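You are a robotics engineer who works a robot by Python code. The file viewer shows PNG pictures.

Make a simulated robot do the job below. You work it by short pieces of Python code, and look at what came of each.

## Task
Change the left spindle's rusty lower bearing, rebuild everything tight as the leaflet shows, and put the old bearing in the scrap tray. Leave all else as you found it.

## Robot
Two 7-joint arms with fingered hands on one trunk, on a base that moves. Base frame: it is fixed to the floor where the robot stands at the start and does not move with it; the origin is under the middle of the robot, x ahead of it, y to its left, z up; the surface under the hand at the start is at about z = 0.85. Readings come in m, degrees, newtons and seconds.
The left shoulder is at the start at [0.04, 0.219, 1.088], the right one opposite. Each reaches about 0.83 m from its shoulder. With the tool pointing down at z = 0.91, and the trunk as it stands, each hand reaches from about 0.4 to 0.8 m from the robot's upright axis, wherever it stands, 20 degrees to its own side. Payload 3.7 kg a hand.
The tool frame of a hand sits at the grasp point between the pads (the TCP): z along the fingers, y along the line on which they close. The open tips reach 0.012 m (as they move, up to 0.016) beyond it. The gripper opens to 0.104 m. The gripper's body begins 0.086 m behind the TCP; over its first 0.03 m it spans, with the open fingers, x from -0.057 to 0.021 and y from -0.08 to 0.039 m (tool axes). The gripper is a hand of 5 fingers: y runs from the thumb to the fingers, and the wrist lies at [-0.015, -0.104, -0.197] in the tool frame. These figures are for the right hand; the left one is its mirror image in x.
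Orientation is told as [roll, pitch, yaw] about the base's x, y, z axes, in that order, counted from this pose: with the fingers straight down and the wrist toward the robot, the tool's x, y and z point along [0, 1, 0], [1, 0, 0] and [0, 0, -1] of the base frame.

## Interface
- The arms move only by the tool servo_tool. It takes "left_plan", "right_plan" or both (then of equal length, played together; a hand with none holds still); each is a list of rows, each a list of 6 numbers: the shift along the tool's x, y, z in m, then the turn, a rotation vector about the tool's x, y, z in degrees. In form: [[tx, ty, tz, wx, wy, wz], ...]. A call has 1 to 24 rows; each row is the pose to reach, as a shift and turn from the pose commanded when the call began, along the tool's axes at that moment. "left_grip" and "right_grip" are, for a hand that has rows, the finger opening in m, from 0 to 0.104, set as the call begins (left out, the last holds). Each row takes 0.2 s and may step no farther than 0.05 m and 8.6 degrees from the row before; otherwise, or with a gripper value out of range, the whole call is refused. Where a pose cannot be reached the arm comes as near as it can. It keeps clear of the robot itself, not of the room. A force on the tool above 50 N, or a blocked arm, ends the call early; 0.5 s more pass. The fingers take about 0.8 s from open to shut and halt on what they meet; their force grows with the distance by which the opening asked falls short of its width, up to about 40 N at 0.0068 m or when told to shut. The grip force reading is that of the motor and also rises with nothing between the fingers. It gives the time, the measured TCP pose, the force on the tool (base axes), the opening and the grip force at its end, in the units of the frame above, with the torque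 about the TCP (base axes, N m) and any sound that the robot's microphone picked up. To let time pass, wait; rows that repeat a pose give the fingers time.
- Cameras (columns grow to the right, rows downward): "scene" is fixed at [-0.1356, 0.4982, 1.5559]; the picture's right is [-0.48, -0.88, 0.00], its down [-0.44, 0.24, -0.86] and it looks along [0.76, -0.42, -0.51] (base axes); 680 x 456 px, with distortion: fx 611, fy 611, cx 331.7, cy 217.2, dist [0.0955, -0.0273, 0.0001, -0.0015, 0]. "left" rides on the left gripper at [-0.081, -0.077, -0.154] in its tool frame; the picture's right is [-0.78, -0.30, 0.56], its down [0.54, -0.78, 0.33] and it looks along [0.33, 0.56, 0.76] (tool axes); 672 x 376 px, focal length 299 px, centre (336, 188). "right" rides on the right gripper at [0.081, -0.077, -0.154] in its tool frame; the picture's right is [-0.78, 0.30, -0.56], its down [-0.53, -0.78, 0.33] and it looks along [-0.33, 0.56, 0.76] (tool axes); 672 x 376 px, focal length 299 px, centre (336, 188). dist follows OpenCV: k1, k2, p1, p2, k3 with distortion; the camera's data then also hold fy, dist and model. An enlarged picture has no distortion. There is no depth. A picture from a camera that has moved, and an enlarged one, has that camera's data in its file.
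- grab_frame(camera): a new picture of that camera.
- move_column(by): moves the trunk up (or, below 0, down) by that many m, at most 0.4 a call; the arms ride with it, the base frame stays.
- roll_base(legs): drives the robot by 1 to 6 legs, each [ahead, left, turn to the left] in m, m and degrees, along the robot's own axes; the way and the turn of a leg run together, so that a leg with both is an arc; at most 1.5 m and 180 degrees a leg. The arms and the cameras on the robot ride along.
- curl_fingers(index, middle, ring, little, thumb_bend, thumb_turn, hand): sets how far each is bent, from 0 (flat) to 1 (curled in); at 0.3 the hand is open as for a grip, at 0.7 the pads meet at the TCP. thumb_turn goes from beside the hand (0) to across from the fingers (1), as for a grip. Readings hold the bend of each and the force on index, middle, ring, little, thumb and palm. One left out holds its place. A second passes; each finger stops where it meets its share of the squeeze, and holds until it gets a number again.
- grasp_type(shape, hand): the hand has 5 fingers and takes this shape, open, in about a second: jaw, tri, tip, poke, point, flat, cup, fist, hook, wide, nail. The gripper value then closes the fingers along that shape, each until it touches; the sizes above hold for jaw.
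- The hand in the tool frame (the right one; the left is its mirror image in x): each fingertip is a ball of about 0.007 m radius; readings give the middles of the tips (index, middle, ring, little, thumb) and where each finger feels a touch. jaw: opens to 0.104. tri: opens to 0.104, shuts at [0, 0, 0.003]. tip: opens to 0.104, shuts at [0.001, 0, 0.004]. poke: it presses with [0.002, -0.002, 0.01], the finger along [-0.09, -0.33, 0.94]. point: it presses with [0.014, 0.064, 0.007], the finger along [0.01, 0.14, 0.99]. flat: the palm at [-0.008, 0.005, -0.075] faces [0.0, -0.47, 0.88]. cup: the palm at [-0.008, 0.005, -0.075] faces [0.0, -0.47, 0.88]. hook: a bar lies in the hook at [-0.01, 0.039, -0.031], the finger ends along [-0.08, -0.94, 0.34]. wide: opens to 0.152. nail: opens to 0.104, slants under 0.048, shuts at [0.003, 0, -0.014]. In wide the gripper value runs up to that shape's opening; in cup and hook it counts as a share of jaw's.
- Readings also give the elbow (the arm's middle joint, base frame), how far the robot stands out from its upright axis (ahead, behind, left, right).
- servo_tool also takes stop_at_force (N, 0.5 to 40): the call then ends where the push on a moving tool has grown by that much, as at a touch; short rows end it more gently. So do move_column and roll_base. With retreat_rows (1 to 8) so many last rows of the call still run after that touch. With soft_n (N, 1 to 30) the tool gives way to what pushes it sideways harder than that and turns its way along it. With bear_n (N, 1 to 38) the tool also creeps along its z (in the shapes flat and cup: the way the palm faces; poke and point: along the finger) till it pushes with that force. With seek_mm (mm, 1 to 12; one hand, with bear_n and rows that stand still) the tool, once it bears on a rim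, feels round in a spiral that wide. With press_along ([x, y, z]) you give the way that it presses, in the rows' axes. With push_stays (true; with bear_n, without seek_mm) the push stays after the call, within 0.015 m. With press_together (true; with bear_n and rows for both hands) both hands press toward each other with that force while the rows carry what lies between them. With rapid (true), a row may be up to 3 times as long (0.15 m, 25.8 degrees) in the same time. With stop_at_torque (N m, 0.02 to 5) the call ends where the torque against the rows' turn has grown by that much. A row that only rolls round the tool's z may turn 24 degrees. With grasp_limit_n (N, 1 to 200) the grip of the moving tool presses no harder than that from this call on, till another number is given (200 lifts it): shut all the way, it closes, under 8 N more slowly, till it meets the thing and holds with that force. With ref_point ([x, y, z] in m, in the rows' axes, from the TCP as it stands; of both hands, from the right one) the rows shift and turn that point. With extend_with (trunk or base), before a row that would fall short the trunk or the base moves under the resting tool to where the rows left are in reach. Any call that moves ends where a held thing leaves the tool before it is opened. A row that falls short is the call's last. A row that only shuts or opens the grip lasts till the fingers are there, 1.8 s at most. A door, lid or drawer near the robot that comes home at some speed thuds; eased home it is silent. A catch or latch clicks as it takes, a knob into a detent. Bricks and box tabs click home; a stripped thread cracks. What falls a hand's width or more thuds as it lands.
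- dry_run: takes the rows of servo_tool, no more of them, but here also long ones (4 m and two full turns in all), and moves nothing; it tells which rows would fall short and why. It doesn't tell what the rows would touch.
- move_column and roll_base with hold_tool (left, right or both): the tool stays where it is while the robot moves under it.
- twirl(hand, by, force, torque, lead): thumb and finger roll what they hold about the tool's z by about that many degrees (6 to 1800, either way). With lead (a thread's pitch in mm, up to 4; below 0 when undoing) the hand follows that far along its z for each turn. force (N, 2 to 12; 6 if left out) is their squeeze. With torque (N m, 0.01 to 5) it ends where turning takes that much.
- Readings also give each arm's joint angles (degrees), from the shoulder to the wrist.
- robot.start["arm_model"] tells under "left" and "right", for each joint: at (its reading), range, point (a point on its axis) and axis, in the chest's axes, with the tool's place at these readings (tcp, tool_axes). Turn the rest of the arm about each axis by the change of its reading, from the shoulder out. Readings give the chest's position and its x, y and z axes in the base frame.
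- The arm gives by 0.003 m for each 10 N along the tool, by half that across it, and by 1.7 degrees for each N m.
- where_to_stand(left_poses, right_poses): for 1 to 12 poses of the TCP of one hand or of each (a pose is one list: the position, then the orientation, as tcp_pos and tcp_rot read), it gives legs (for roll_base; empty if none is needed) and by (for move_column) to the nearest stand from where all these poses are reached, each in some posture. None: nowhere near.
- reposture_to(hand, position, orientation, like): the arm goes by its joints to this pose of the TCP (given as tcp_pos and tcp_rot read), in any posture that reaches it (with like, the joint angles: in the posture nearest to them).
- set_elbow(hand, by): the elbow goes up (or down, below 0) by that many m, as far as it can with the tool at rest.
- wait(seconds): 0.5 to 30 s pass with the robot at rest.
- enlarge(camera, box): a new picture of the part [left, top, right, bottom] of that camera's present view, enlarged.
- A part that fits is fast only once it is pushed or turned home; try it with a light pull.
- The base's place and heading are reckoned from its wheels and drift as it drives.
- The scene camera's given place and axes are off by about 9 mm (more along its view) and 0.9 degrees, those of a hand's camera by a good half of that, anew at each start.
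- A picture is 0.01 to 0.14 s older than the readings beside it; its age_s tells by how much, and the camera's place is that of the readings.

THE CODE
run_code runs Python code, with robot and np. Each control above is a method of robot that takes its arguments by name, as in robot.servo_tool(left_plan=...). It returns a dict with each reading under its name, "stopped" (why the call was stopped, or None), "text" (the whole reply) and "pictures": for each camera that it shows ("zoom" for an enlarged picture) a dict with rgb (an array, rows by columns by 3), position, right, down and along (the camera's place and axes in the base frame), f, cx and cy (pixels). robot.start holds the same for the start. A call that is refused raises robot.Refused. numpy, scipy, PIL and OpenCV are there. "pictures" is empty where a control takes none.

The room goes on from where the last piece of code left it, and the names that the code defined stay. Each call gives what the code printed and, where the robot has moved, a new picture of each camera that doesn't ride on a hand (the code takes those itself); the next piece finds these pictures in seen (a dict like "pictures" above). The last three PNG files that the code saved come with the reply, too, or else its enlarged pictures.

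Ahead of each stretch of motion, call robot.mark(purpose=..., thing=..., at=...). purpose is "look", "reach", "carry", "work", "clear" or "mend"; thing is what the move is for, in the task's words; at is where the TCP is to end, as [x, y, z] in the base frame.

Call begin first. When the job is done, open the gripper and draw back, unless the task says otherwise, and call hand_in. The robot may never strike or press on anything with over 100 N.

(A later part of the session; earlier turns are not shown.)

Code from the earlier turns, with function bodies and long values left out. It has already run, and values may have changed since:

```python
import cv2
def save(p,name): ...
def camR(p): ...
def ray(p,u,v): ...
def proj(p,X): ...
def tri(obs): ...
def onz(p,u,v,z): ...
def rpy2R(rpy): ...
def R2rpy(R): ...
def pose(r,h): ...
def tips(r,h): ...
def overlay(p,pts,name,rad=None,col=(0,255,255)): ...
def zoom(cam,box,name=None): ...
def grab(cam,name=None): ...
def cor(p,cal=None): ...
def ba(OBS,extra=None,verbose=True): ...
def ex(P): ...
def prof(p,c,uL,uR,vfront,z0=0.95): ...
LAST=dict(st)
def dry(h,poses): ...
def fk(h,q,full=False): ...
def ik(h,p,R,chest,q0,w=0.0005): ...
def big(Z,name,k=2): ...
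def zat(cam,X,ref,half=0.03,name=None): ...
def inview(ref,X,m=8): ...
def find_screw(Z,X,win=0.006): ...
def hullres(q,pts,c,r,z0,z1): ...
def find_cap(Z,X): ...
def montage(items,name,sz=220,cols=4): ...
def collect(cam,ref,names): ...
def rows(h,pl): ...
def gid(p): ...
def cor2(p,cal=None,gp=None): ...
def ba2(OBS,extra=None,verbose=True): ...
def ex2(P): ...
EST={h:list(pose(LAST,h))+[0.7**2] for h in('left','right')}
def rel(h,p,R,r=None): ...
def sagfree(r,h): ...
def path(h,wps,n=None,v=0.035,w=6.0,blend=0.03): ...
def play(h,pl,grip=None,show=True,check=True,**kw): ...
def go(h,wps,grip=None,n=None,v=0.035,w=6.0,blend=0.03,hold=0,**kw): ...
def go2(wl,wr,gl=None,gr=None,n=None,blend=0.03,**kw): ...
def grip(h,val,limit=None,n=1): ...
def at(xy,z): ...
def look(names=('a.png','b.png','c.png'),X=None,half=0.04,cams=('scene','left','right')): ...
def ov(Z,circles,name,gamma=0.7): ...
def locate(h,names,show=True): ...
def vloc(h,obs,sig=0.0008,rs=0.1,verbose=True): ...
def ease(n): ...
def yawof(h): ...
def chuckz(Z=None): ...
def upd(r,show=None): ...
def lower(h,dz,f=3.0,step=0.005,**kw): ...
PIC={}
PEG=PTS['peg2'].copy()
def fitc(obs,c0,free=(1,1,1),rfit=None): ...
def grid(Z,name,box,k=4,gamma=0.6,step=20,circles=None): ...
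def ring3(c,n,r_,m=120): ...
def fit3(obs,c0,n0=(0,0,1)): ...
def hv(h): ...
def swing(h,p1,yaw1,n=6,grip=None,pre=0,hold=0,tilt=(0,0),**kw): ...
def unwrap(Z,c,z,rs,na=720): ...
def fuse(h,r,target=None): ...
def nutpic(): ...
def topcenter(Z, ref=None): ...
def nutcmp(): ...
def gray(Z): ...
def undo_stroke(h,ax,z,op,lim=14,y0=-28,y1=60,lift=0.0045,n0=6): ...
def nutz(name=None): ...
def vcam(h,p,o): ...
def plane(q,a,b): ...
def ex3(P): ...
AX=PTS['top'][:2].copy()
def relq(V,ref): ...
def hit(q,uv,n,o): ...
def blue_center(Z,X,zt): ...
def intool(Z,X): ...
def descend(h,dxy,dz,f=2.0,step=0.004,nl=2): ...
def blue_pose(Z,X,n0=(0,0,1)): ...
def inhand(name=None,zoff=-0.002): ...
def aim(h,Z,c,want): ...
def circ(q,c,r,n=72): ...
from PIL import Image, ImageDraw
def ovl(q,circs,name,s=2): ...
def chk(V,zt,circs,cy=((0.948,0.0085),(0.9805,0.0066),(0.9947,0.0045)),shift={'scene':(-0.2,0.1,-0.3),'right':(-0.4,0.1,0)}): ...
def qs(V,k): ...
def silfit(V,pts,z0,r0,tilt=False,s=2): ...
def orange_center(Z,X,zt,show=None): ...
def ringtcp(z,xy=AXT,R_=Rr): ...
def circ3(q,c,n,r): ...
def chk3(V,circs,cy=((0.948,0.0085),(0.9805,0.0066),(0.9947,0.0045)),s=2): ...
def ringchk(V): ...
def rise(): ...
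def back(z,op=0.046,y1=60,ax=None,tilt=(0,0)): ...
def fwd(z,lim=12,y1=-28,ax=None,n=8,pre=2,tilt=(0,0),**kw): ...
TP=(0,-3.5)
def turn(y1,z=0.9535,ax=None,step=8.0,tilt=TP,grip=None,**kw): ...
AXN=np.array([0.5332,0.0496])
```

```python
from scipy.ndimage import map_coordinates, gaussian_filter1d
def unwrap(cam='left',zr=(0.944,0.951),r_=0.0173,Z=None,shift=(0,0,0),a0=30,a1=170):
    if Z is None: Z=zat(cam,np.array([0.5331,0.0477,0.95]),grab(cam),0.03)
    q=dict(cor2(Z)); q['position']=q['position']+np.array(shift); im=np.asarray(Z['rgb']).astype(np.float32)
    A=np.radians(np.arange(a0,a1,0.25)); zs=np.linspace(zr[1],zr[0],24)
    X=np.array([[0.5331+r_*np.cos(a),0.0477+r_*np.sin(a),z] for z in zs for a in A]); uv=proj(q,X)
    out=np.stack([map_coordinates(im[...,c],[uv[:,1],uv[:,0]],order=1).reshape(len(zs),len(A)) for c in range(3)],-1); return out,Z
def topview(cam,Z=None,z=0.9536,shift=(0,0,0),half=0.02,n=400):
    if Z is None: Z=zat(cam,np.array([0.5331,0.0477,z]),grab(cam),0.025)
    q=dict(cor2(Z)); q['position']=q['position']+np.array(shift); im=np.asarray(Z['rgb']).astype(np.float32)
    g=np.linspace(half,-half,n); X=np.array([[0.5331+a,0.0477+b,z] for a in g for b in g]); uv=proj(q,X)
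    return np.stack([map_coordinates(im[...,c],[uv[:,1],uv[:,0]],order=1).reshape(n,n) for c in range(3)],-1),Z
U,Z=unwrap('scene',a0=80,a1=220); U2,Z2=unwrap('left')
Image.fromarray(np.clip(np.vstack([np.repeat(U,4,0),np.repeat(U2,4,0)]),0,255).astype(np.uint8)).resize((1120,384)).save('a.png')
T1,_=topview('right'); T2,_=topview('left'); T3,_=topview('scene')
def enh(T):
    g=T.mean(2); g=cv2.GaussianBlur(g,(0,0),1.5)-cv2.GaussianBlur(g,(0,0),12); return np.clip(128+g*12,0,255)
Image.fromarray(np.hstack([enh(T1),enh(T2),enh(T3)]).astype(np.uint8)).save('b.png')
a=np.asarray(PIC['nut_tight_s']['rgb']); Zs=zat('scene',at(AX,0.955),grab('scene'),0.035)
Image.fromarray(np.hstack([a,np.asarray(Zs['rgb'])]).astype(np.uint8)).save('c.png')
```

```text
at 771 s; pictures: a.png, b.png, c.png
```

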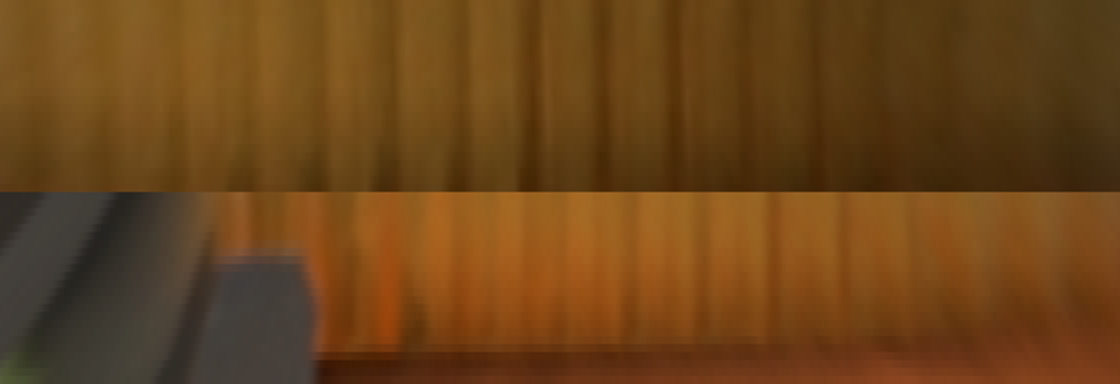

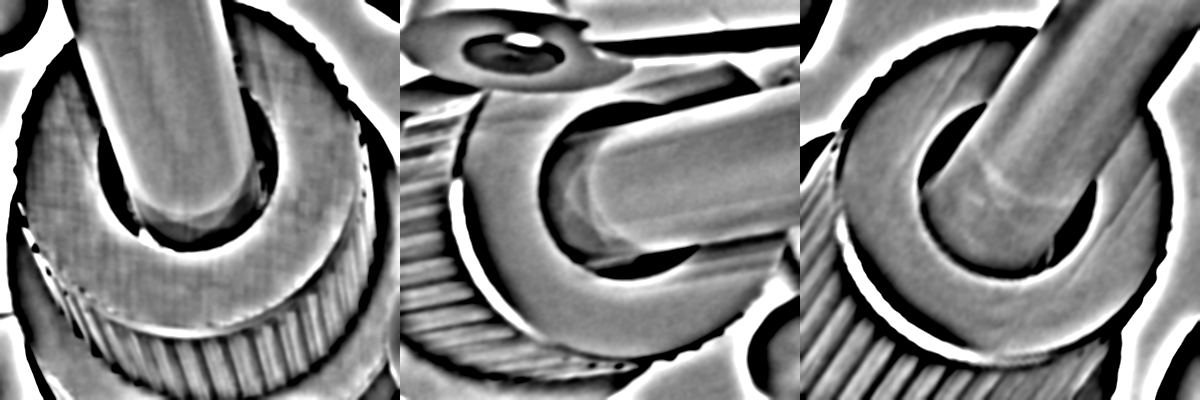

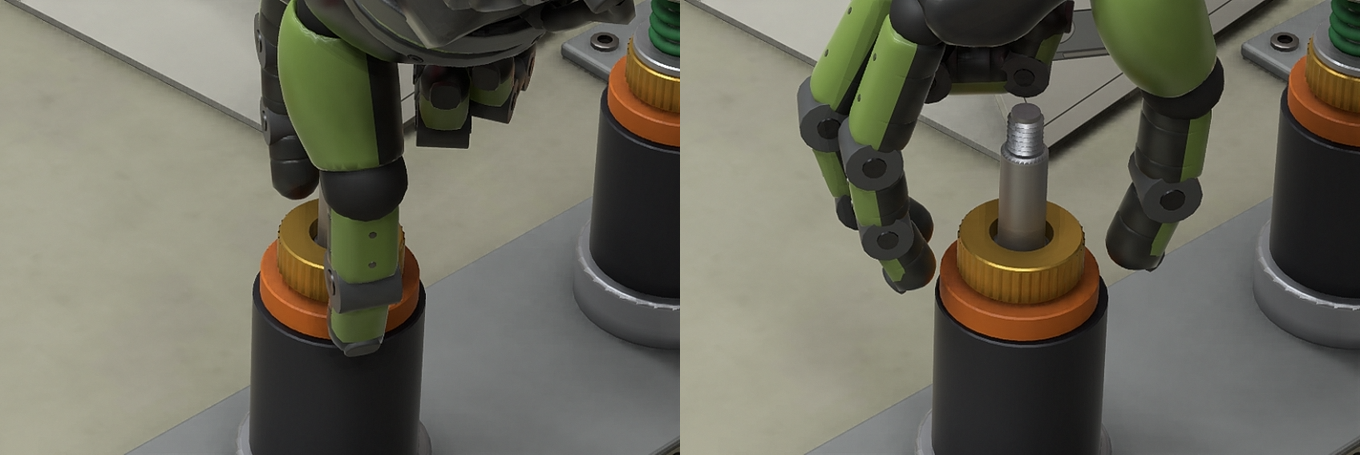

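```python
def phase(cam='scene',a0=125,a1=185,per=9.0,**kw):
    U,Z=unwrap(cam,a0=a0,a1=a1,**kw); g=U[...,:2].sum(2).mean(0); g=g-gaussian_filter1d(g,20); A=np.arange(a0,a1,0.25)
    c=(g*np.hanning(len(g))*np.exp(-2j*np.pi*A/per)).sum(); return round(float(-np.angle(c)/(2*np.pi)*per%per),2),round(float(abs(c)/len(g)),1)
print(phase(),phase(),phase('left',100,160))
r=grip('right',0.0,limit=22,n=2); print(phase(),phase('left',100,160))
for y in (54,48,42,36,30,24):
    r=turn(y,z=0.9538,tilt=(0,-1.5)); print('   phase',phase(),phase('left',100,160),'tips',r['right_fingertips'][0],r['right_fingertips'][1],r['right_fingertips'][4])
    if abs(r['right_torque'][2])>0.25: break
V=look(X=np.array([0.5331,0.0477,0.955]),half=0.04,cams=('scene','left'))
```

```text
(6.73, 3.7) (6.72, 3.6) (5.42, 1.2)
R t 772.9 [0.534, 0.049, 0.9533] [0.2, 0.2, 60.1] F [-0.05, 0.29, 0.26] T [-0.02, 0.03, 0.02] open 0.0233 ff [10.5, 8.7, 0.0, 0.0, 20.9, 0.0] touch [[0.0073, 0.0149, 0.004], [-0.0073, 0.0143, 0.0036], None, None, [-0.0001, -0.0155, 0.0035]]
  tips [0.0095, 0.0192, 0.0048] [-0.0003, -0.021, 0.0035]
(6.75, 3.9) (5.49, 0.8)
R t 773.6 [0.531, 0.0485, 0.9532] [0.0, -1.5, 53.9] F [-2.2, -0.1, 0.6] T [-0.08, 0.06, 0.13] open 0.023 ff [10.9, 10.2, 0.1, 0.0, 22.5, 0.0] touch [[0.0071, 0.0147, 0.0039], [-0.0078, 0.015, 0.0033], None, None, [-0.0025, -0.0158, 0.0032]]
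   phase (6.71, 3.8) (4.94, 1.2) tips [0.0089, 0.0181, 0.0036] [-0.0098, 0.0192, 0.0044] [-0.0018, -0.0211, 0.0027]
R t 774.2 [0.531, 0.05, 0.9529] [0.2, -1.2, 48.4] F [-3.4, 1.3, 0.4] T [-0.02, 0.08, 0.21] open 0.0222 ff [12.5, 10.6, 0.0, 0.0, 22.3, 0.0] touch [[0.0055, 0.0152, 0.0042], [-0.0078, 0.016, 0.0039], None, None, [-0.0038, -0.0161, 0.0034]]
   phase (6.65, 3.6) (7.31, 1.3) tips [0.0089, 0.0181, 0.0036] [-0.009, 0.02, 0.004] [-0.0044, -0.0202, 0.0024]
R t 774.8 [0.5312, 0.0513, 0.9527] [0.1, -1.3, 42.4] F [-3.2, 0.3, 0.0] T [-0.02, -0.01, 0.42] open 0.022 ff [14.5, 11.2, 0.0, 0.0, 24.0, 0.1] touch [[0.0064, 0.0155, 0.0037], [-0.0079, 0.0158, 0.0042], None, None, [-0.0049, -0.0164, 0.0012]]
   phase (6.65, 3.7) (7.22, 1.4) tips [0.0097, 0.0168, 0.0041] [-0.009, 0.02, 0.004] [-0.0059, -0.0204, 0.0028]
at 775 s; pictures: scene, a.png, b.png
```

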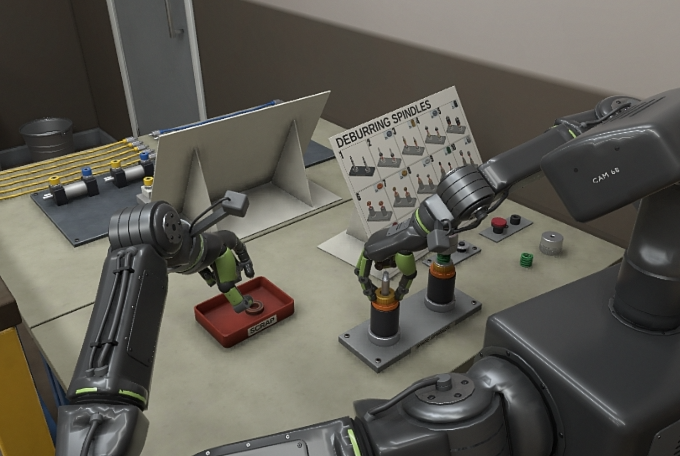

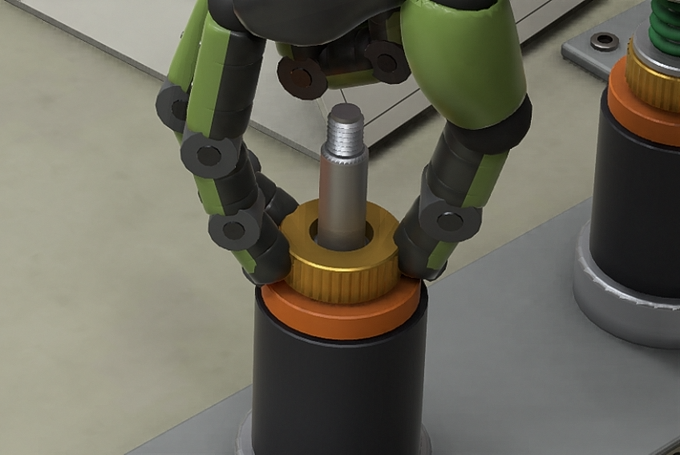

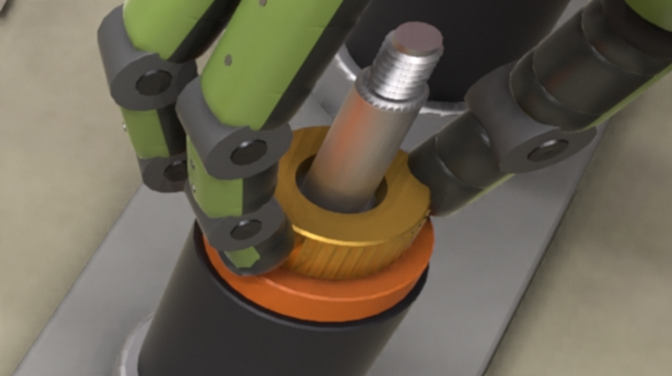

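```python
for y in (38,34,30):
    r=turn(y,z=0.9538,tilt=(0,-1.5)); print('   phase',phase(),phase('left',100,160),'tips',r['right_fingertips'][0],r['right_fingertips'][1],r['right_fingertips'][4])
    if abs(r['right_torque'][2])>0.55 or abs(r['right_torque'][2])<0.3: break
V=look(X=np.array([0.5331,0.0477,0.955]),half=0.04,cams=('scene','left'))
```

```text
R t 775.6 [0.5315, 0.051, 0.953] [0.2, -1.7, 38.9] F [-3.9, 0.8, 0.8] T [-0.02, 0.0, 0.5] open 0.0204 ff [16.6, 11.4, 0.1, 0.1, 25.3, 0.1] touch [[0.0074, 0.0141, 0.0044], [-0.0074, 0.0156, 0.0049], None, None, [-0.0041, -0.0168, 0.0026]]
   phase (6.55, 3.7) (7.05, 1.2) tips [0.0101, 0.0167, 0.0035] [-0.0081, 0.0206, 0.0038] [-0.0045, -0.021, 0.0014]
R t 776.3 [0.5351, 0.0551, 0.9552] [0.3, -1.8, 34.2] F [5.9, 15.8, 0.7] T [0.01, -0.04, 0.09] open 0.015 ff [0.0, 8.7, 0.1, 0.1, 17.4, 0.0] touch [None, [-0.0069, 0.0112, 0.0026], None, None, [0.0088, 0.0065, -0.0001]]
   phase (6.69, 4.0) (5.12, 1.3) tips [0.0074, 0.0136, 0.0036] [-0.0079, 0.015, 0.0035] [0.0132, 0.0071, -0.007]
at 776 s; pictures: scene, a.png, b.png
```

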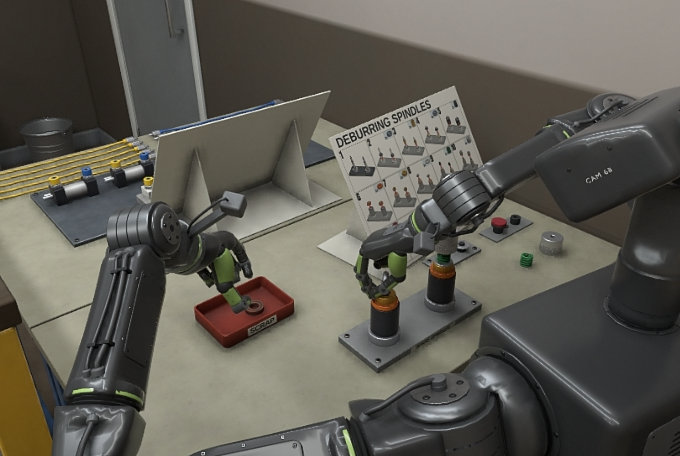

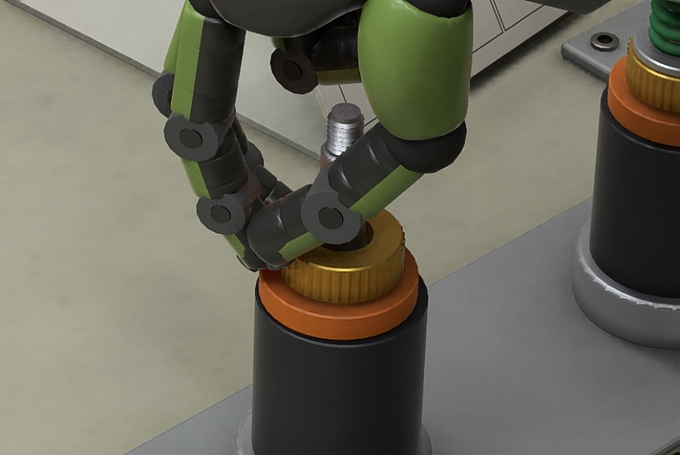

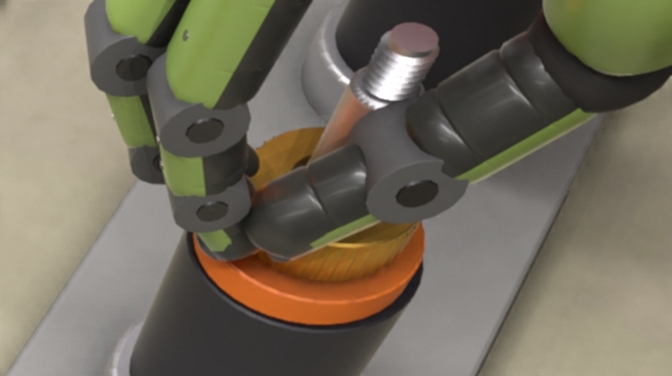

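```python
robot.mark(purpose='mend',thing='grip on the brass nut',at=[0.5332,0.0496,0.9535])
p=EST['right'][0].copy(); Rk=EST['right'][1].copy()
r=play('right',[(p+[0,0,0.002],Rk)]*3,grip=0.048); print(r['right_fingertips'])
print(phase(),rise())
Zs=zat('scene',at(AX,0.955),grab('scene'),0.035,'a.png')
a=np.asarray(PIC['nut_tight_s']['rgb']).astype(np.float32); b=np.asarray(Zs['rgb']).astype(np.float32)
def reg(a,b,box):
    x0,y0,x1,y1=box; A=cv2.cvtColor(a,cv2.COLOR_RGB2GRAY); B=cv2.cvtColor(b,cv2.COLOR_RGB2GRAY)
    M=np.eye(2,3,dtype=np.float32); M[0,2]=x0; M[1,2]=y0
    cc,M=cv2.findTransformECC(np.ascontiguousarray(A[y0:y1,x0:x1]),B,M,cv2.MOTION_TRANSLATION,(3,100,1e-6),None,3); return np.round([M[0,2]-x0,M[1,2]-y0],2),round(cc,3)
print('right spindle',reg(a,b,(560,200,680,340)),'left base',reg(a,b,(225,400,440,454)),'nut lower edge',reg(a,b,(285,275,322,310)),'nut top edge',reg(a,b,(284,235,322,275)))
Image.fromarray(np.hstack([a[180:350,240:440],b[180:350,240:440]]).astype(np.uint8)).resize((1200,510),Image.BICUBIC).save('b.png')
```

```text
R t 778.0 [0.5344, 0.0503, 0.9558] [0.0, -1.3, 33.8] F [0.39, 2.07, 2.66] T [-0.02, 0.01, 0.01] open 0.0491 ff [0.0, 0.1, 0.1, 0.0, 0.1, 0.0] touch None
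[[0.009, 0.0312, 0.0043], [-0.009, 0.0312, 0.0035], [-0.0255, -0.0073, -0.0542], [-0.0368, -0.0076, -0.0623], [-0.0004, -0.0324, 0.0027]]
(6.62, 3.8) 0.15
right spindle (array([-0.1 , -0.02], dtype=float32), 0.998) left base (array([1.95, 2.9 ], dtype=float32), 0.993) nut lower edge (array([-0.34,  0.12], dtype=float32), 0.891) nut top edge (array([-0.  ,  0.11], dtype=float32), 0.948)
at 778 s; pictures: scene, a.png, b.png
```

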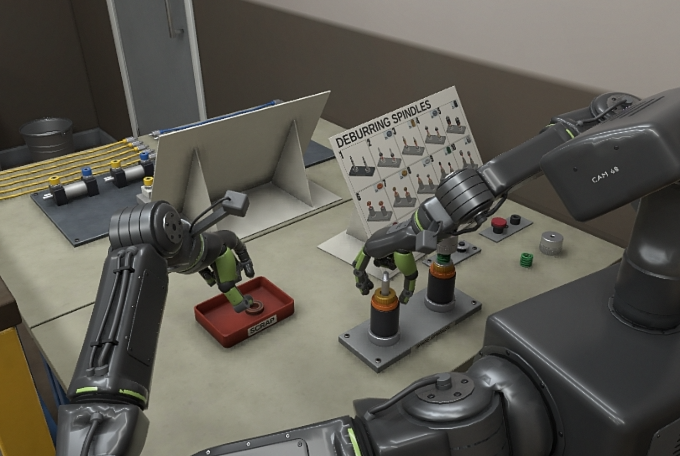

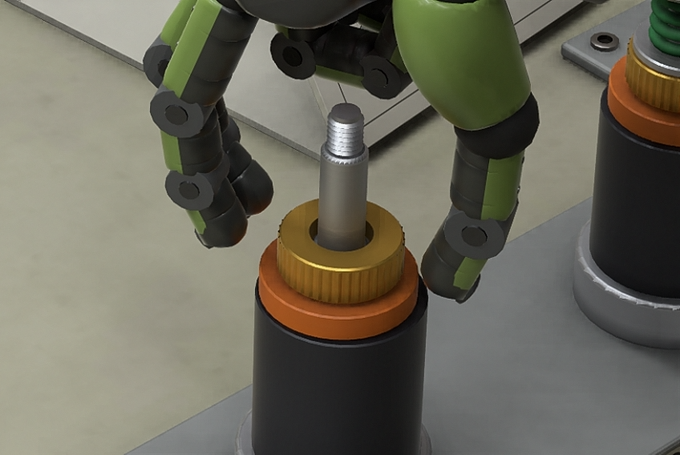

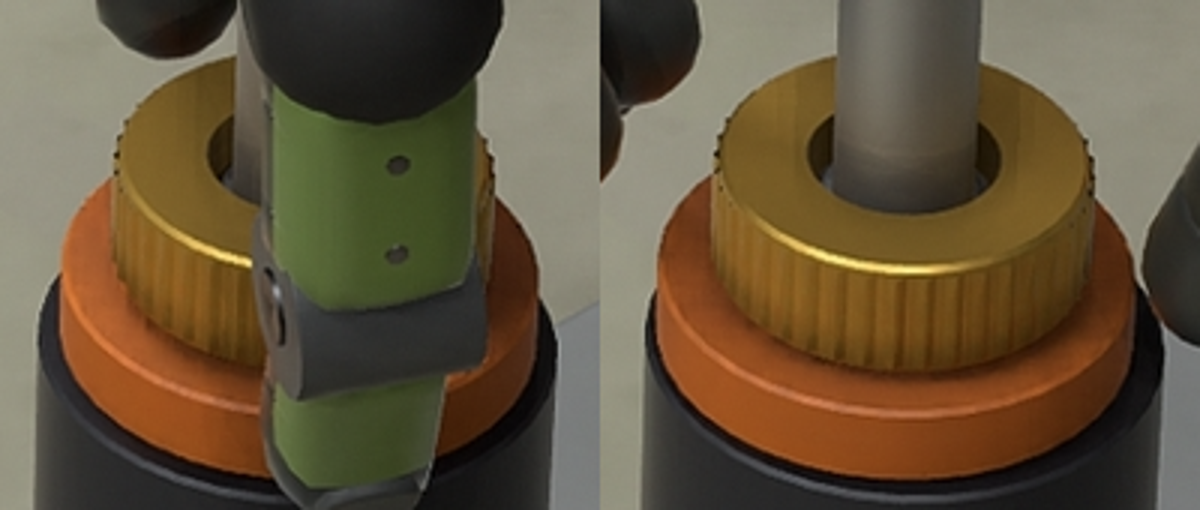

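```python
for Zx in (PIC['nut_tight_s'],Zs):
    print(phase('scene',88,135,Z=Zx))
Ua,_=unwrap('scene',Z=PIC['nut_tight_s'],a0=70,a1=150); Ub,_=unwrap('scene',Z=Zs,a0=70,a1=150)
Image.fromarray(np.clip(np.vstack([np.repeat(Ua,4,0),np.repeat(Ub,4,0)])*1.5,0,255).astype(np.uint8)).resize((960,384)).save('a.png')
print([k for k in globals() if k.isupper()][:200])
```

```text
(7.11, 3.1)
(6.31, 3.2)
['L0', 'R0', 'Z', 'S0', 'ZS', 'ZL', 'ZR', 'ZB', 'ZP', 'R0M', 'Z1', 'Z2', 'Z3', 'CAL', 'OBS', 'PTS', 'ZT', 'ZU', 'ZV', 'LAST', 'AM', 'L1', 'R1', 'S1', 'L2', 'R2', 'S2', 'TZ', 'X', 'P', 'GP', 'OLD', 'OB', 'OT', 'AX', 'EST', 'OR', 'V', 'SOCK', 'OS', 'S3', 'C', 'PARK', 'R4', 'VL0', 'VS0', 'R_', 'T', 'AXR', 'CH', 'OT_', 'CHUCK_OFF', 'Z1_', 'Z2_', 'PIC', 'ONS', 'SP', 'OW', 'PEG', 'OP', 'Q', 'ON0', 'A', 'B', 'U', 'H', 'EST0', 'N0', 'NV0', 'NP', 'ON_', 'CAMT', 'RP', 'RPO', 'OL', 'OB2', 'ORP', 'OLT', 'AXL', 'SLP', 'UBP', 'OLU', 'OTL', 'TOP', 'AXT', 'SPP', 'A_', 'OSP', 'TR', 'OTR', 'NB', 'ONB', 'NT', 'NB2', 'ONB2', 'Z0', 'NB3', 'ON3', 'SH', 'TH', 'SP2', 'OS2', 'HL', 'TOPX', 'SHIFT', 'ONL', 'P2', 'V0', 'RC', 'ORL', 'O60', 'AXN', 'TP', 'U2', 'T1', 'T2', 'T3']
at 778 s; pictures: a.png
```

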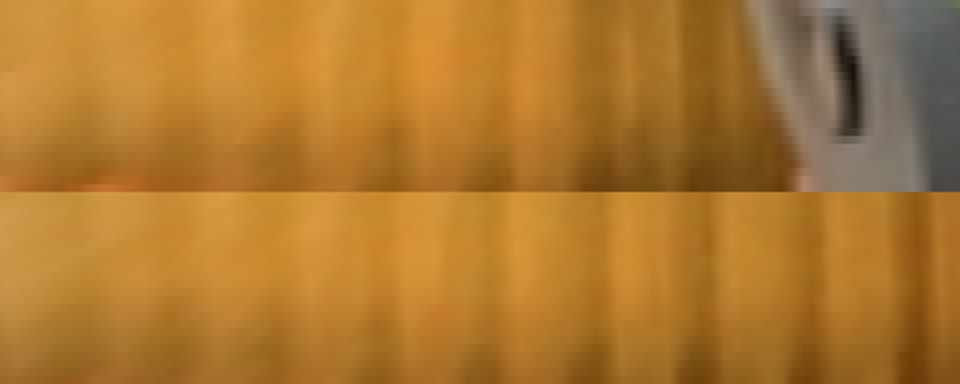

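```python
robot.mark(purpose='work',thing='tighten the brass nut',at=[0.5328,0.0496,0.9533])
AXN=np.array([0.5328,0.0496])
r=play('right',[(at(AXN,0.9543),rpy2R([0,-2.5,34])),(at(AXN,0.9532),rpy2R([0,-3.2,34]))])
r=grip('right',0.0,limit=31,n=2); ph0=phase('scene',100,150); print(ph0)
for y in (26,19,15,11.5,8.5):
    r=turn(y,z=0.9532,tilt=(0,-3.2)); print('   phase',phase('scene',100,150),'tips',r['right_fingertips'][0],r['right_fingertips'][1],r['right_fingertips'][4])
    T_=r['right_torque'][2]
    if T_>0.58 or (y<20 and T_<0.25) or r['right_fingertips'][4][2]<0.0008: break
V=look(X=np.array([0.5331,0.0477,0.955]),half=0.04,cams=('scene','left'))
```

```text
R t 778.7 [0.5328, 0.0495, 0.9532] [0.2, -3.0, 33.8] F [0.8, -0.2, -0.7] T [0.03, 0.02, 0.02] open 0.0488 ff [0.1, 0.1, 0.0, 0.0, 0.0, 0.0] touch None
R t 780.2 [0.5325, 0.0494, 0.953] [0.2, -3.0, 33.8] F [0.19, 0.02, 0.1] T [0.0, -0.03, -0.01] open 0.0269 ff [7.7, 8.8, 0.0, 0.0, 16.9, 0.0] touch [[0.0062, 0.016, 0.0029], [-0.0071, 0.0156, 0.0035], None, None, [-0.0001, -0.0168, 0.0025]]
  tips [0.008, 0.0194, 0.0047] [-0.0005, -0.0225, 0.0034]
(6.37, 3.8)
R t 780.9 [0.5328, 0.0502, 0.9532] [0.3, -3.4, 26.0] F [-1.3, 1.4, 0.8] T [0.0, 0.05, 0.05] open 0.0228 ff [9.7, 10.5, 0.0, 0.0, 21.7, 0.1] touch [[0.0073, 0.014, 0.0027], [-0.0064, 0.015, 0.0035], None, None, [-0.0024, -0.017, 0.0031]]
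   phase (6.18, 3.7) tips [0.0088, 0.0171, 0.0029] [-0.0088, 0.0195, 0.0047] [-0.003, -0.0222, 0.0033]
R t 781.6 [0.5327, 0.0504, 0.9532] [0.0, -3.1, 19.4] F [-3.8, 0.9, 0.1] T [-0.02, 0.01, 0.14] open 0.0203 ff [13.7, 14.8, 0.0, 0.1, 30.5, 0.1] touch [[0.0084, 0.0128, 0.003], [-0.006, 0.0144, 0.0042], None, None, [-0.0039, -0.0171, 0.0038]]
   phase (6.15, 3.5) tips [0.0094, 0.0166, 0.0024] [-0.0082, 0.0193, 0.0041] [-0.0047, -0.021, 0.0023]
at 782 s; pictures: scene, a.png, b.png
```

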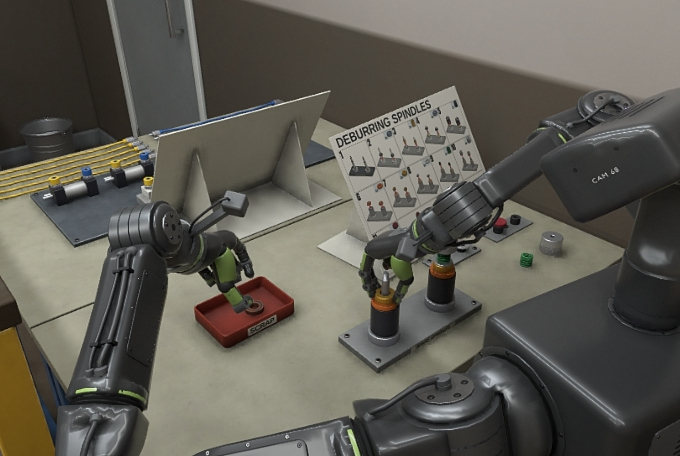

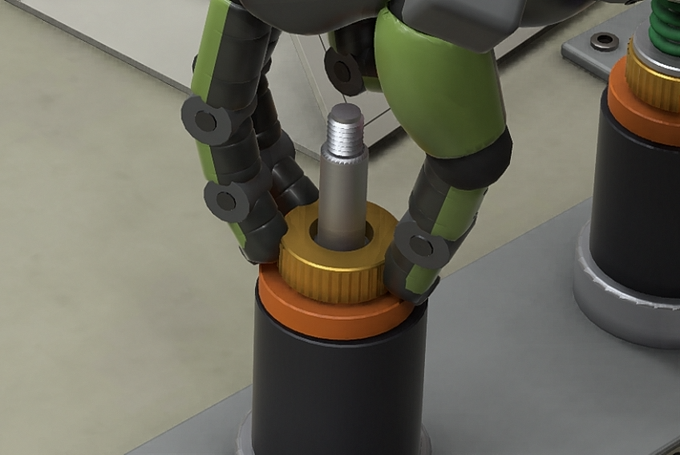

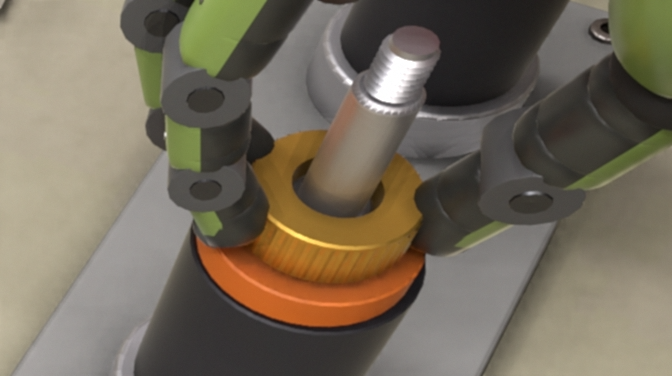

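```python
Tp=0.14
for y in (15,11.5,8.5,6):
    r=turn(y,z=0.9532,tilt=(0,-3.2)); print('   phase',phase('scene',100,150),'tips',r['right_fingertips'][0],r['right_fingertips'][1],r['right_fingertips'][4])
    T_=r['right_torque'][2]
    if T_>0.56 or T_<Tp-0.05 or r['right_fingertips'][4][2]<0.0010: break
    Tp=T_
V=look(X=np.array([0.5331,0.0477,0.955]),half=0.04,cams=('scene','left'))
```

```text
R t 782.2 [0.5327, 0.0506, 0.9532] [-0.1, -3.0, 15.4] F [-2.6, 1.9, -0.6] T [-0.01, 0.01, 0.39] open 0.0199 ff [16.8, 15.2, 0.1, 0.0, 30.7, 0.0] touch [[0.0084, 0.0124, 0.0032], [-0.0063, 0.0145, 0.0047], None, None, [-0.0042, -0.0175, 0.003]]
   phase (6.3, 4.0) tips [0.0094, 0.0166, 0.0024] [-0.0082, 0.0193, 0.0041] [-0.0047, -0.021, 0.0023]
R t 782.9 [0.5331, 0.0521, 0.9533] [0.0, -3.2, 12.6] F [-2.0, 3.1, -0.5] T [0.0, -0.02, 0.55] open 0.02 ff [20.2, 15.7, 0.0, 0.0, 32.0, 0.0] touch [[0.0069, 0.0141, 0.0034], [-0.0074, 0.015, 0.0045], None, None, [-0.0045, -0.0165, 0.0013]]
   phase (6.12, 3.5) tips [0.0105, 0.0173, 0.0024] [-0.0087, 0.0193, 0.0043] [-0.0056, -0.021, 0.0019]
R t 783.6 [0.5327, 0.0456, 0.9526] [-0.6, -3.2, 8.7] F [-0.2, -8.0, -0.6] T [-0.04, 0.07, 0.32] open 0.0203 ff [19.6, 12.2, 0.0, 0.0, 32.1, 0.0] touch [[0.0078, 0.0158, 0.0041], [-0.0077, 0.0109, 0.0043], None, None, [0.0004, -0.0156, 0.0032]]
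   phase (6.36, 4.3) tips [0.0088, 0.0187, 0.0046] [-0.0112, 0.0135, 0.0018] [-0.001, -0.0216, 0.0018]
at 784 s; pictures: scene, a.png, b.png
```

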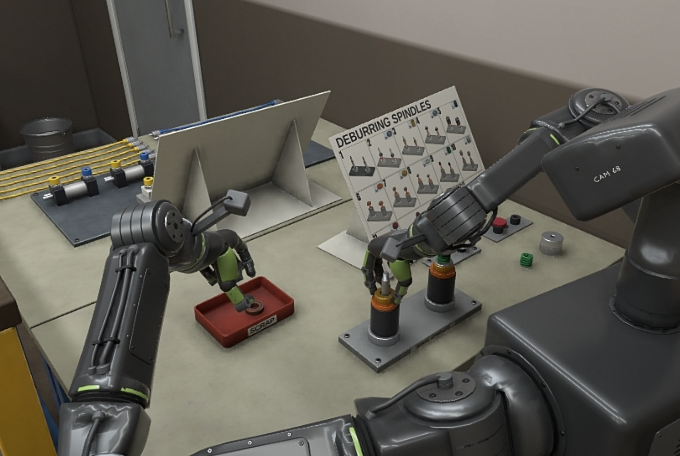

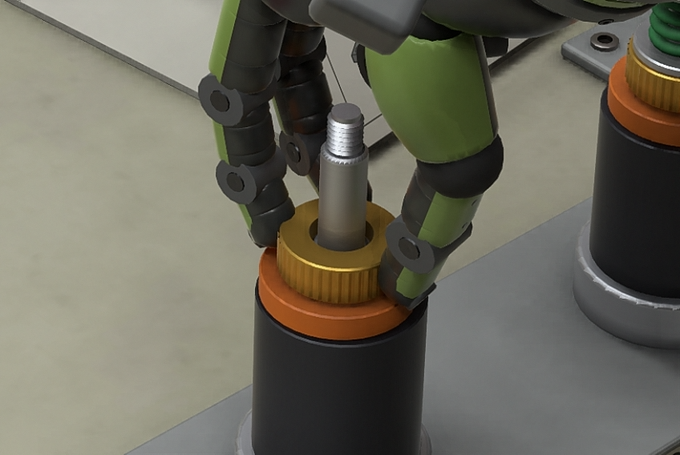

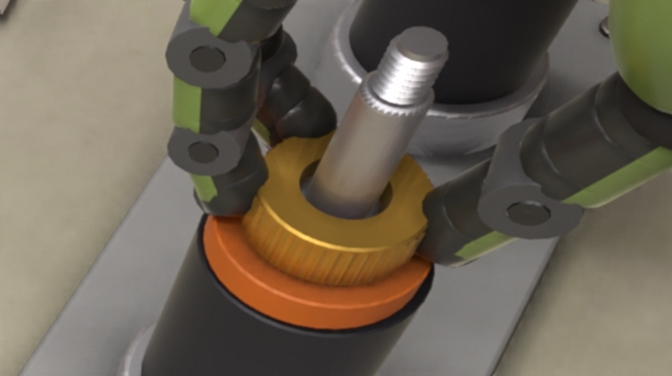

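```python
robot.mark(purpose='clear',thing='brass nut',at=[0.533,0.049,1.06])
r=grip('right',0.048)
print(phase('scene',100,150))
robot.mark(purpose='reach',thing='steel washer',at=[0.6873,-0.2495,0.871])
OW_=[0,-3,10]
r=go('right',[(at(AXN,1.05),[0,-3,9]),(np.array([0.56,-0.02,1.082]),OW_),(np.array([0.65,-0.19,1.07]),OW_),(np.array([0.6868,-0.2495,0.97]),OW_),(np.array([0.6868,-0.2495,0.895]),OW_)],blend=0.025,hold=1)
print(r['right_fingertips'])
WX=np.array([0.6873,-0.2508,0.869])
V=look(X=WX,half=0.035,cams=('scene','right'))
print('nut',rise(),phase())
Z=zat('scene',np.array([0.545,-0.02,0.94]),grab('scene'),0.09,'c.png')
```

```text
R t 786.3 [0.5339, 0.0449, 0.9532] [-1.0, -3.0, 9.7] F [-0.23, -0.58, 0.18] T [-0.02, -0.02, 0.0] open 0.0489 ff [0.0, 0.1, 0.0, 0.0, 0.0, 0.1] touch None
  tips [0.0076, 0.0309, 0.0041] [0.0, -0.0321, 0.0024]
(6.43, 4.2)
R t 791.5 [0.6868, -0.25, 0.895] [-0.1, -2.9, 9.7] F [0.0, 0.2, -0.4] T [0.0, -0.05, 0.01] open 0.0488 ff [0.0, 0.0, 0.1, 0.2, 0.0, 0.0] touch None
[[0.0076, 0.0309, 0.0041], [-0.0088, 0.0309, 0.003], [-0.0239, -0.0071, -0.056], [-0.0362, -0.0098, -0.0619], [0.0, -0.0321, 0.0024]]
nut 0.18 (6.6, 3.8)
at 792 s; pictures: scene, a.png, b.png, c.png
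```

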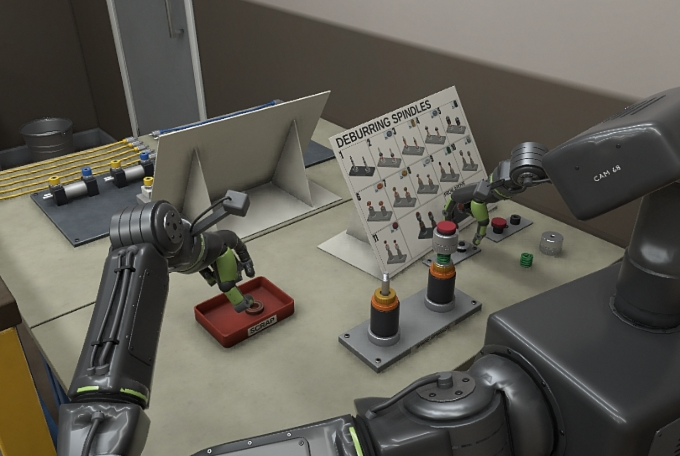

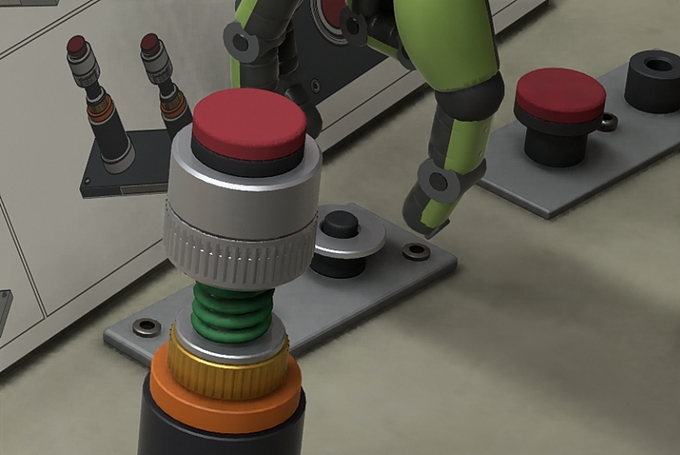

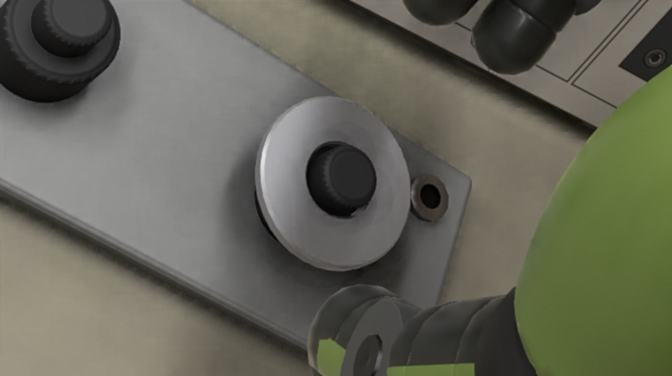

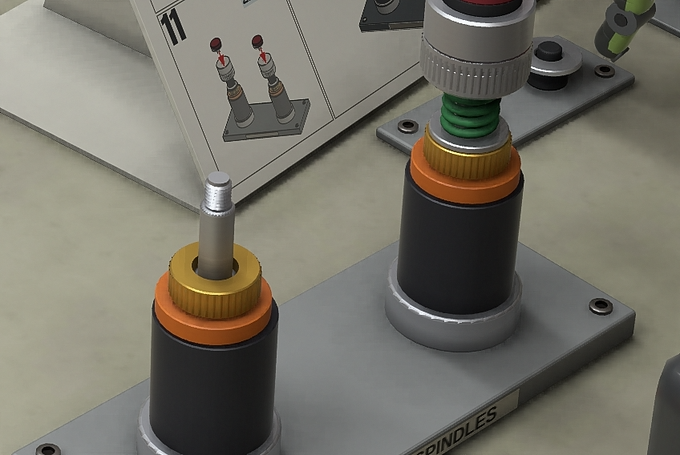

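```python
W=look(X=WX,half=0.022,cams=('scene','right'))
for k,nm in (('scene','a.png'),('right','b.png')):
    ovl(cor2(W[k]),[((0.6873,-0.2508,0.870),0.016,'red'),((0.6873,-0.2508,0.8667),0.016,'cyan'),((0.6873,-0.2508,0.870),0.007,'red')],nm)
print(PEG)
```

```text
[ 0.6867 -0.2502  0.8738]
at 792 s; pictures: a.png, b.png
```

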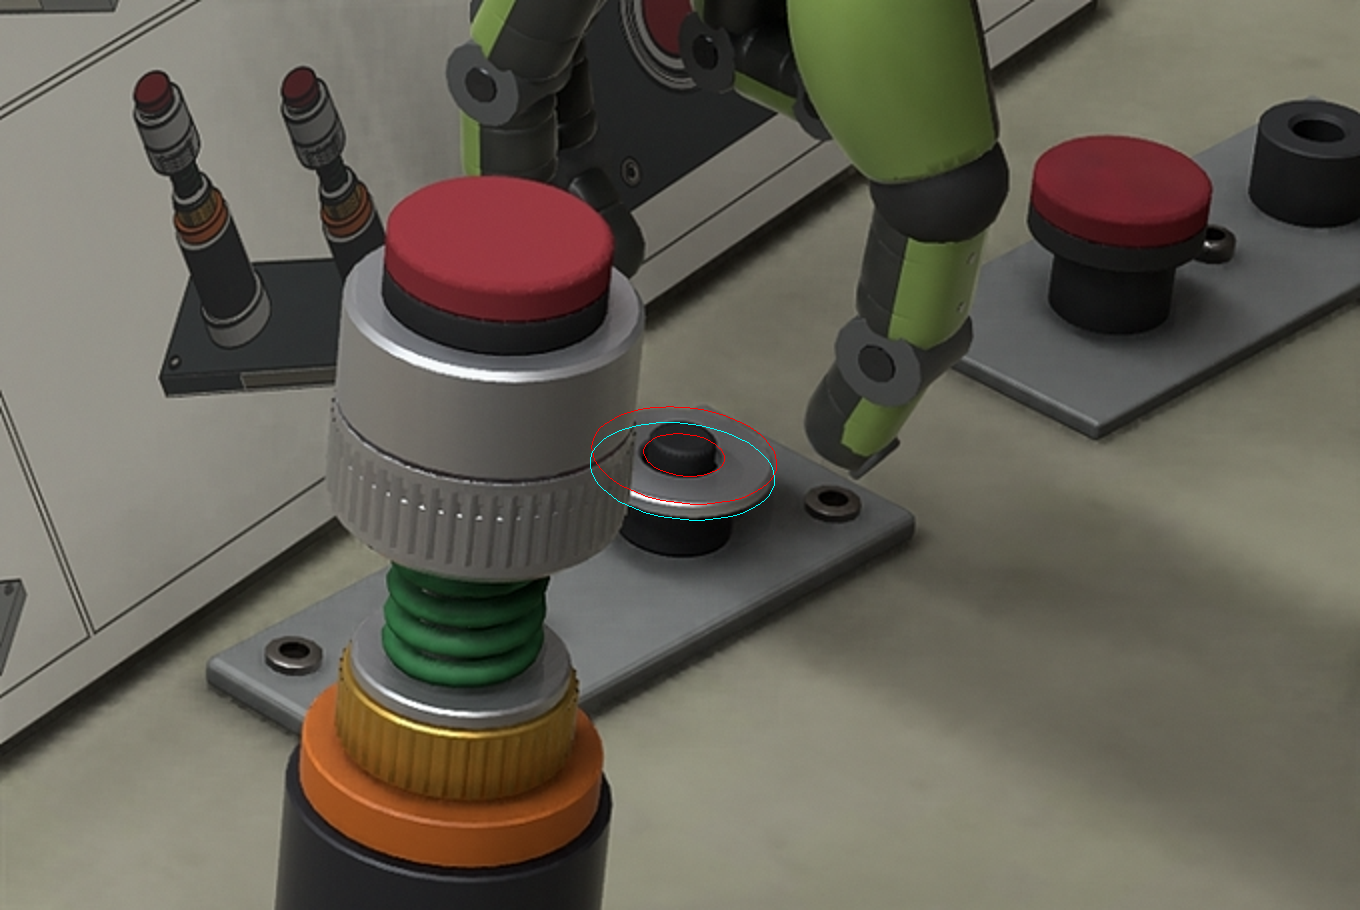

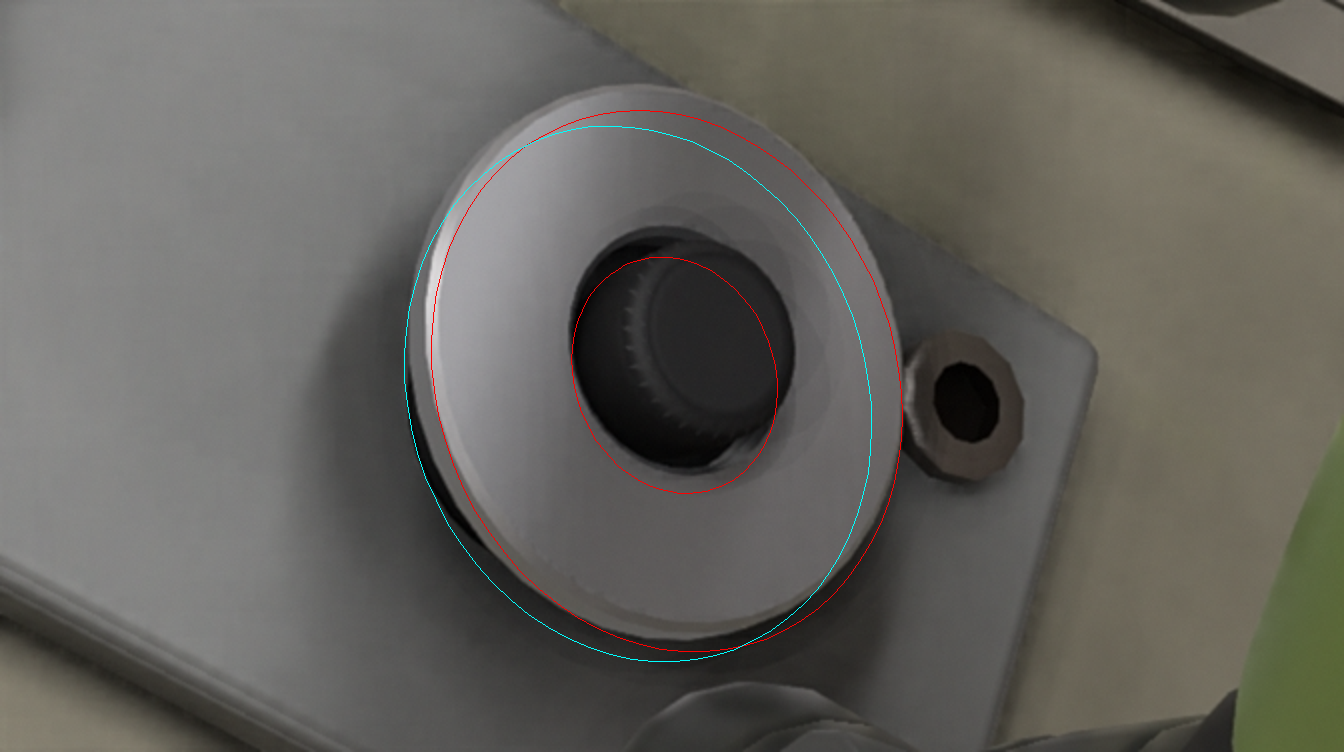

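```python
qr=cor2(W['right']); qsn=cor2(W['scene'])
h2=lambda P:[(u/2-0.5,v/2-0.5) for u,v in P]
pr=h2([(640,85),(760,130),(860,230),(903,400),(850,555),(530,130),(455,200)])
pr_low=h2([(408,330),(420,420),(490,550),(600,628),(690,640)])
c,res=fitc([(qr,0.016,-0.0004,pr),(qr,0.016,-0.0029,pr_low),(qsn,0.016,-0.0029,h2([(690,518),(740,509),(650,513)])),(qsn,0.016,-0.0015,h2([(772,474)]))],(0.6873,-0.2508,0.870)); print(c,res,intool(W['right'],c))
c2,res=fitc([(qr,0.016,-0.0004,pr),(qr,0.016,-0.0029,pr_low)],(0.6873,-0.2508,0.870)); print(c2,res,intool(W['right'],c2))
print(EST['right'][0])
```

```text
[ 0.6887 -0.2505  0.8695] [ 0.6  0.2  0.5  0.3  0.1 -0.2  0.4  0.2  0.1  0.   0.1  0.1  0.2  0.1  0.1  0.6] [ 0.0002 -0.      0.0274]
[ 0.6875 -0.2496  0.8718] [ 0.3 -0.2  0.1  0.  -0.1 -0.4  0.2  0.1 -0.  -0.1  0.   0. ] [ 0.0012 -0.001   0.025 ]
[ 0.6868 -0.2496  0.895 ]
at 792 s; pictures: none, as the robot has not moved
```

```python
Zn=PIC['nut_in_hand']; qn=cor2(Zn)
cn,res=fitc([(qn,0.0088,0,[(311,180),(318,210),(340,231),(360,234),(380,224),(320,150),(340,140)])],(0.533,0.048,0.9625),free=(1,1,0)); print(cn,res,intool(Zn,cn))
for z in (0.9605,0.9645):
    cn,res=fitc([(qn,0.0088,0,[(311,180),(318,210),(340,231),(360,234),(380,224),(320,150),(340,140)])],(0.533,0.048,z),free=(1,1,0)); print(cn,res,intool(Zn,cn))
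save(PIC['washer'],'a.png')
```

```text
[0.5342 0.047  0.9625] [-0.1  0.1  0.1  0.   0.3  0.2  0.1] [-0.0018 -0.0002 -0.0023]
[0.5356 0.0473 0.9605] [-0.1  0.1  0.1  0.1  0.4  0.3  0.3] [-0.0028  0.0008 -0.0003]
[0.5329 0.0466 0.9645] [-0.1  0.1  0.  -0.1  0.1  0.2 -0. ] [-0.0008 -0.0012 -0.0043]
at 792 s; pictures: a.png
```

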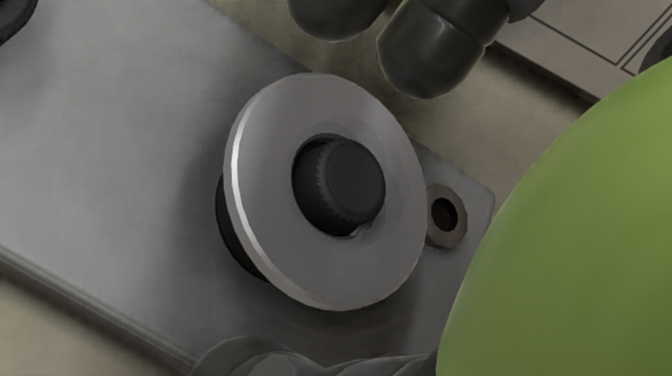

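```python
pe,Re=EST['right'][:2]; Wc=pe+Re@np.array([0.0025,-0.0006,0.0274]); print(Wc)
OW_=[0,-1.6,10]; Rn=rpy2R(OW_); t=at(Wc[:2],0.8679)-Rn@np.array([0,-0.0008,0.0036]); print(t)
r=go('right',[(at(t[:2],0.884),OW_),(t,OW_)],v=0.01,blend=0.004,hold=1,grip=0.042,stop_at_force=3)
print(r['right_fingertips'])
W=look(X=WX,half=0.03,cams=('scene','right'))
pm=np.array(LAST['right_tcp_pos']); Rm=rpy2R(LAST['right_tcp_rot']); ft=np.array(LAST['right_fingertips']); TT=[pm+Rm@ft[i] for i in (0,1,4)]; print(np.round(TT,4))
def ovs(q,circs,balls,name,s=2):
    im=Image.fromarray(np.asarray(q['rgb']).astype(np.uint8)); im=im.resize((im.width*s,im.height*s),Image.BICUBIC); d=ImageDraw.Draw(im)
    for c,r_,col in circs: d.line([tuple(x) for x in (circ(q,c,r_)+0.5)*s],fill=col,width=1)
    for b in balls: d.line([tuple(x) for x in (circ3(q,b,b-q['position'],0.007)+0.5)*s],fill='yellow',width=1)
    im.save(name)
for k,nm in (('scene','a.png'),('right','b.png')): ovs(cor2(W[k]),[((0.6885,-0.2505,0.8692),0.016,'red'),((0.6885,-0.2505,0.8666),0.016,'cyan')],TT,nm)
```

```text
[ 0.6872 -0.247   0.8676]
[ 0.6879 -0.2468  0.8715]
R t 793.1 [0.6877, -0.2491, 0.8739] [-0.2, -1.7, 10.0] F [0.2, -1.0, -0.1] T [0.03, 0.0, 0.01] open 0.041 ff [0.1, 0.1, 0.1, 0.0, 0.0, 0.0] touch None
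[[0.0082, 0.0272, 0.0037], [-0.0086, 0.0274, 0.0044], [-0.0253, -0.0066, -0.0547], [-0.0358, -0.0075, -0.0618], [-0.0009, -0.0277, 0.0035]]
[[ 0.7132 -0.2363  0.871 ]
 [ 0.7163 -0.2528  0.8703]
 [ 0.6607 -0.2548  0.8696]]
at 793 s; pictures: scene, a.png, b.png
```

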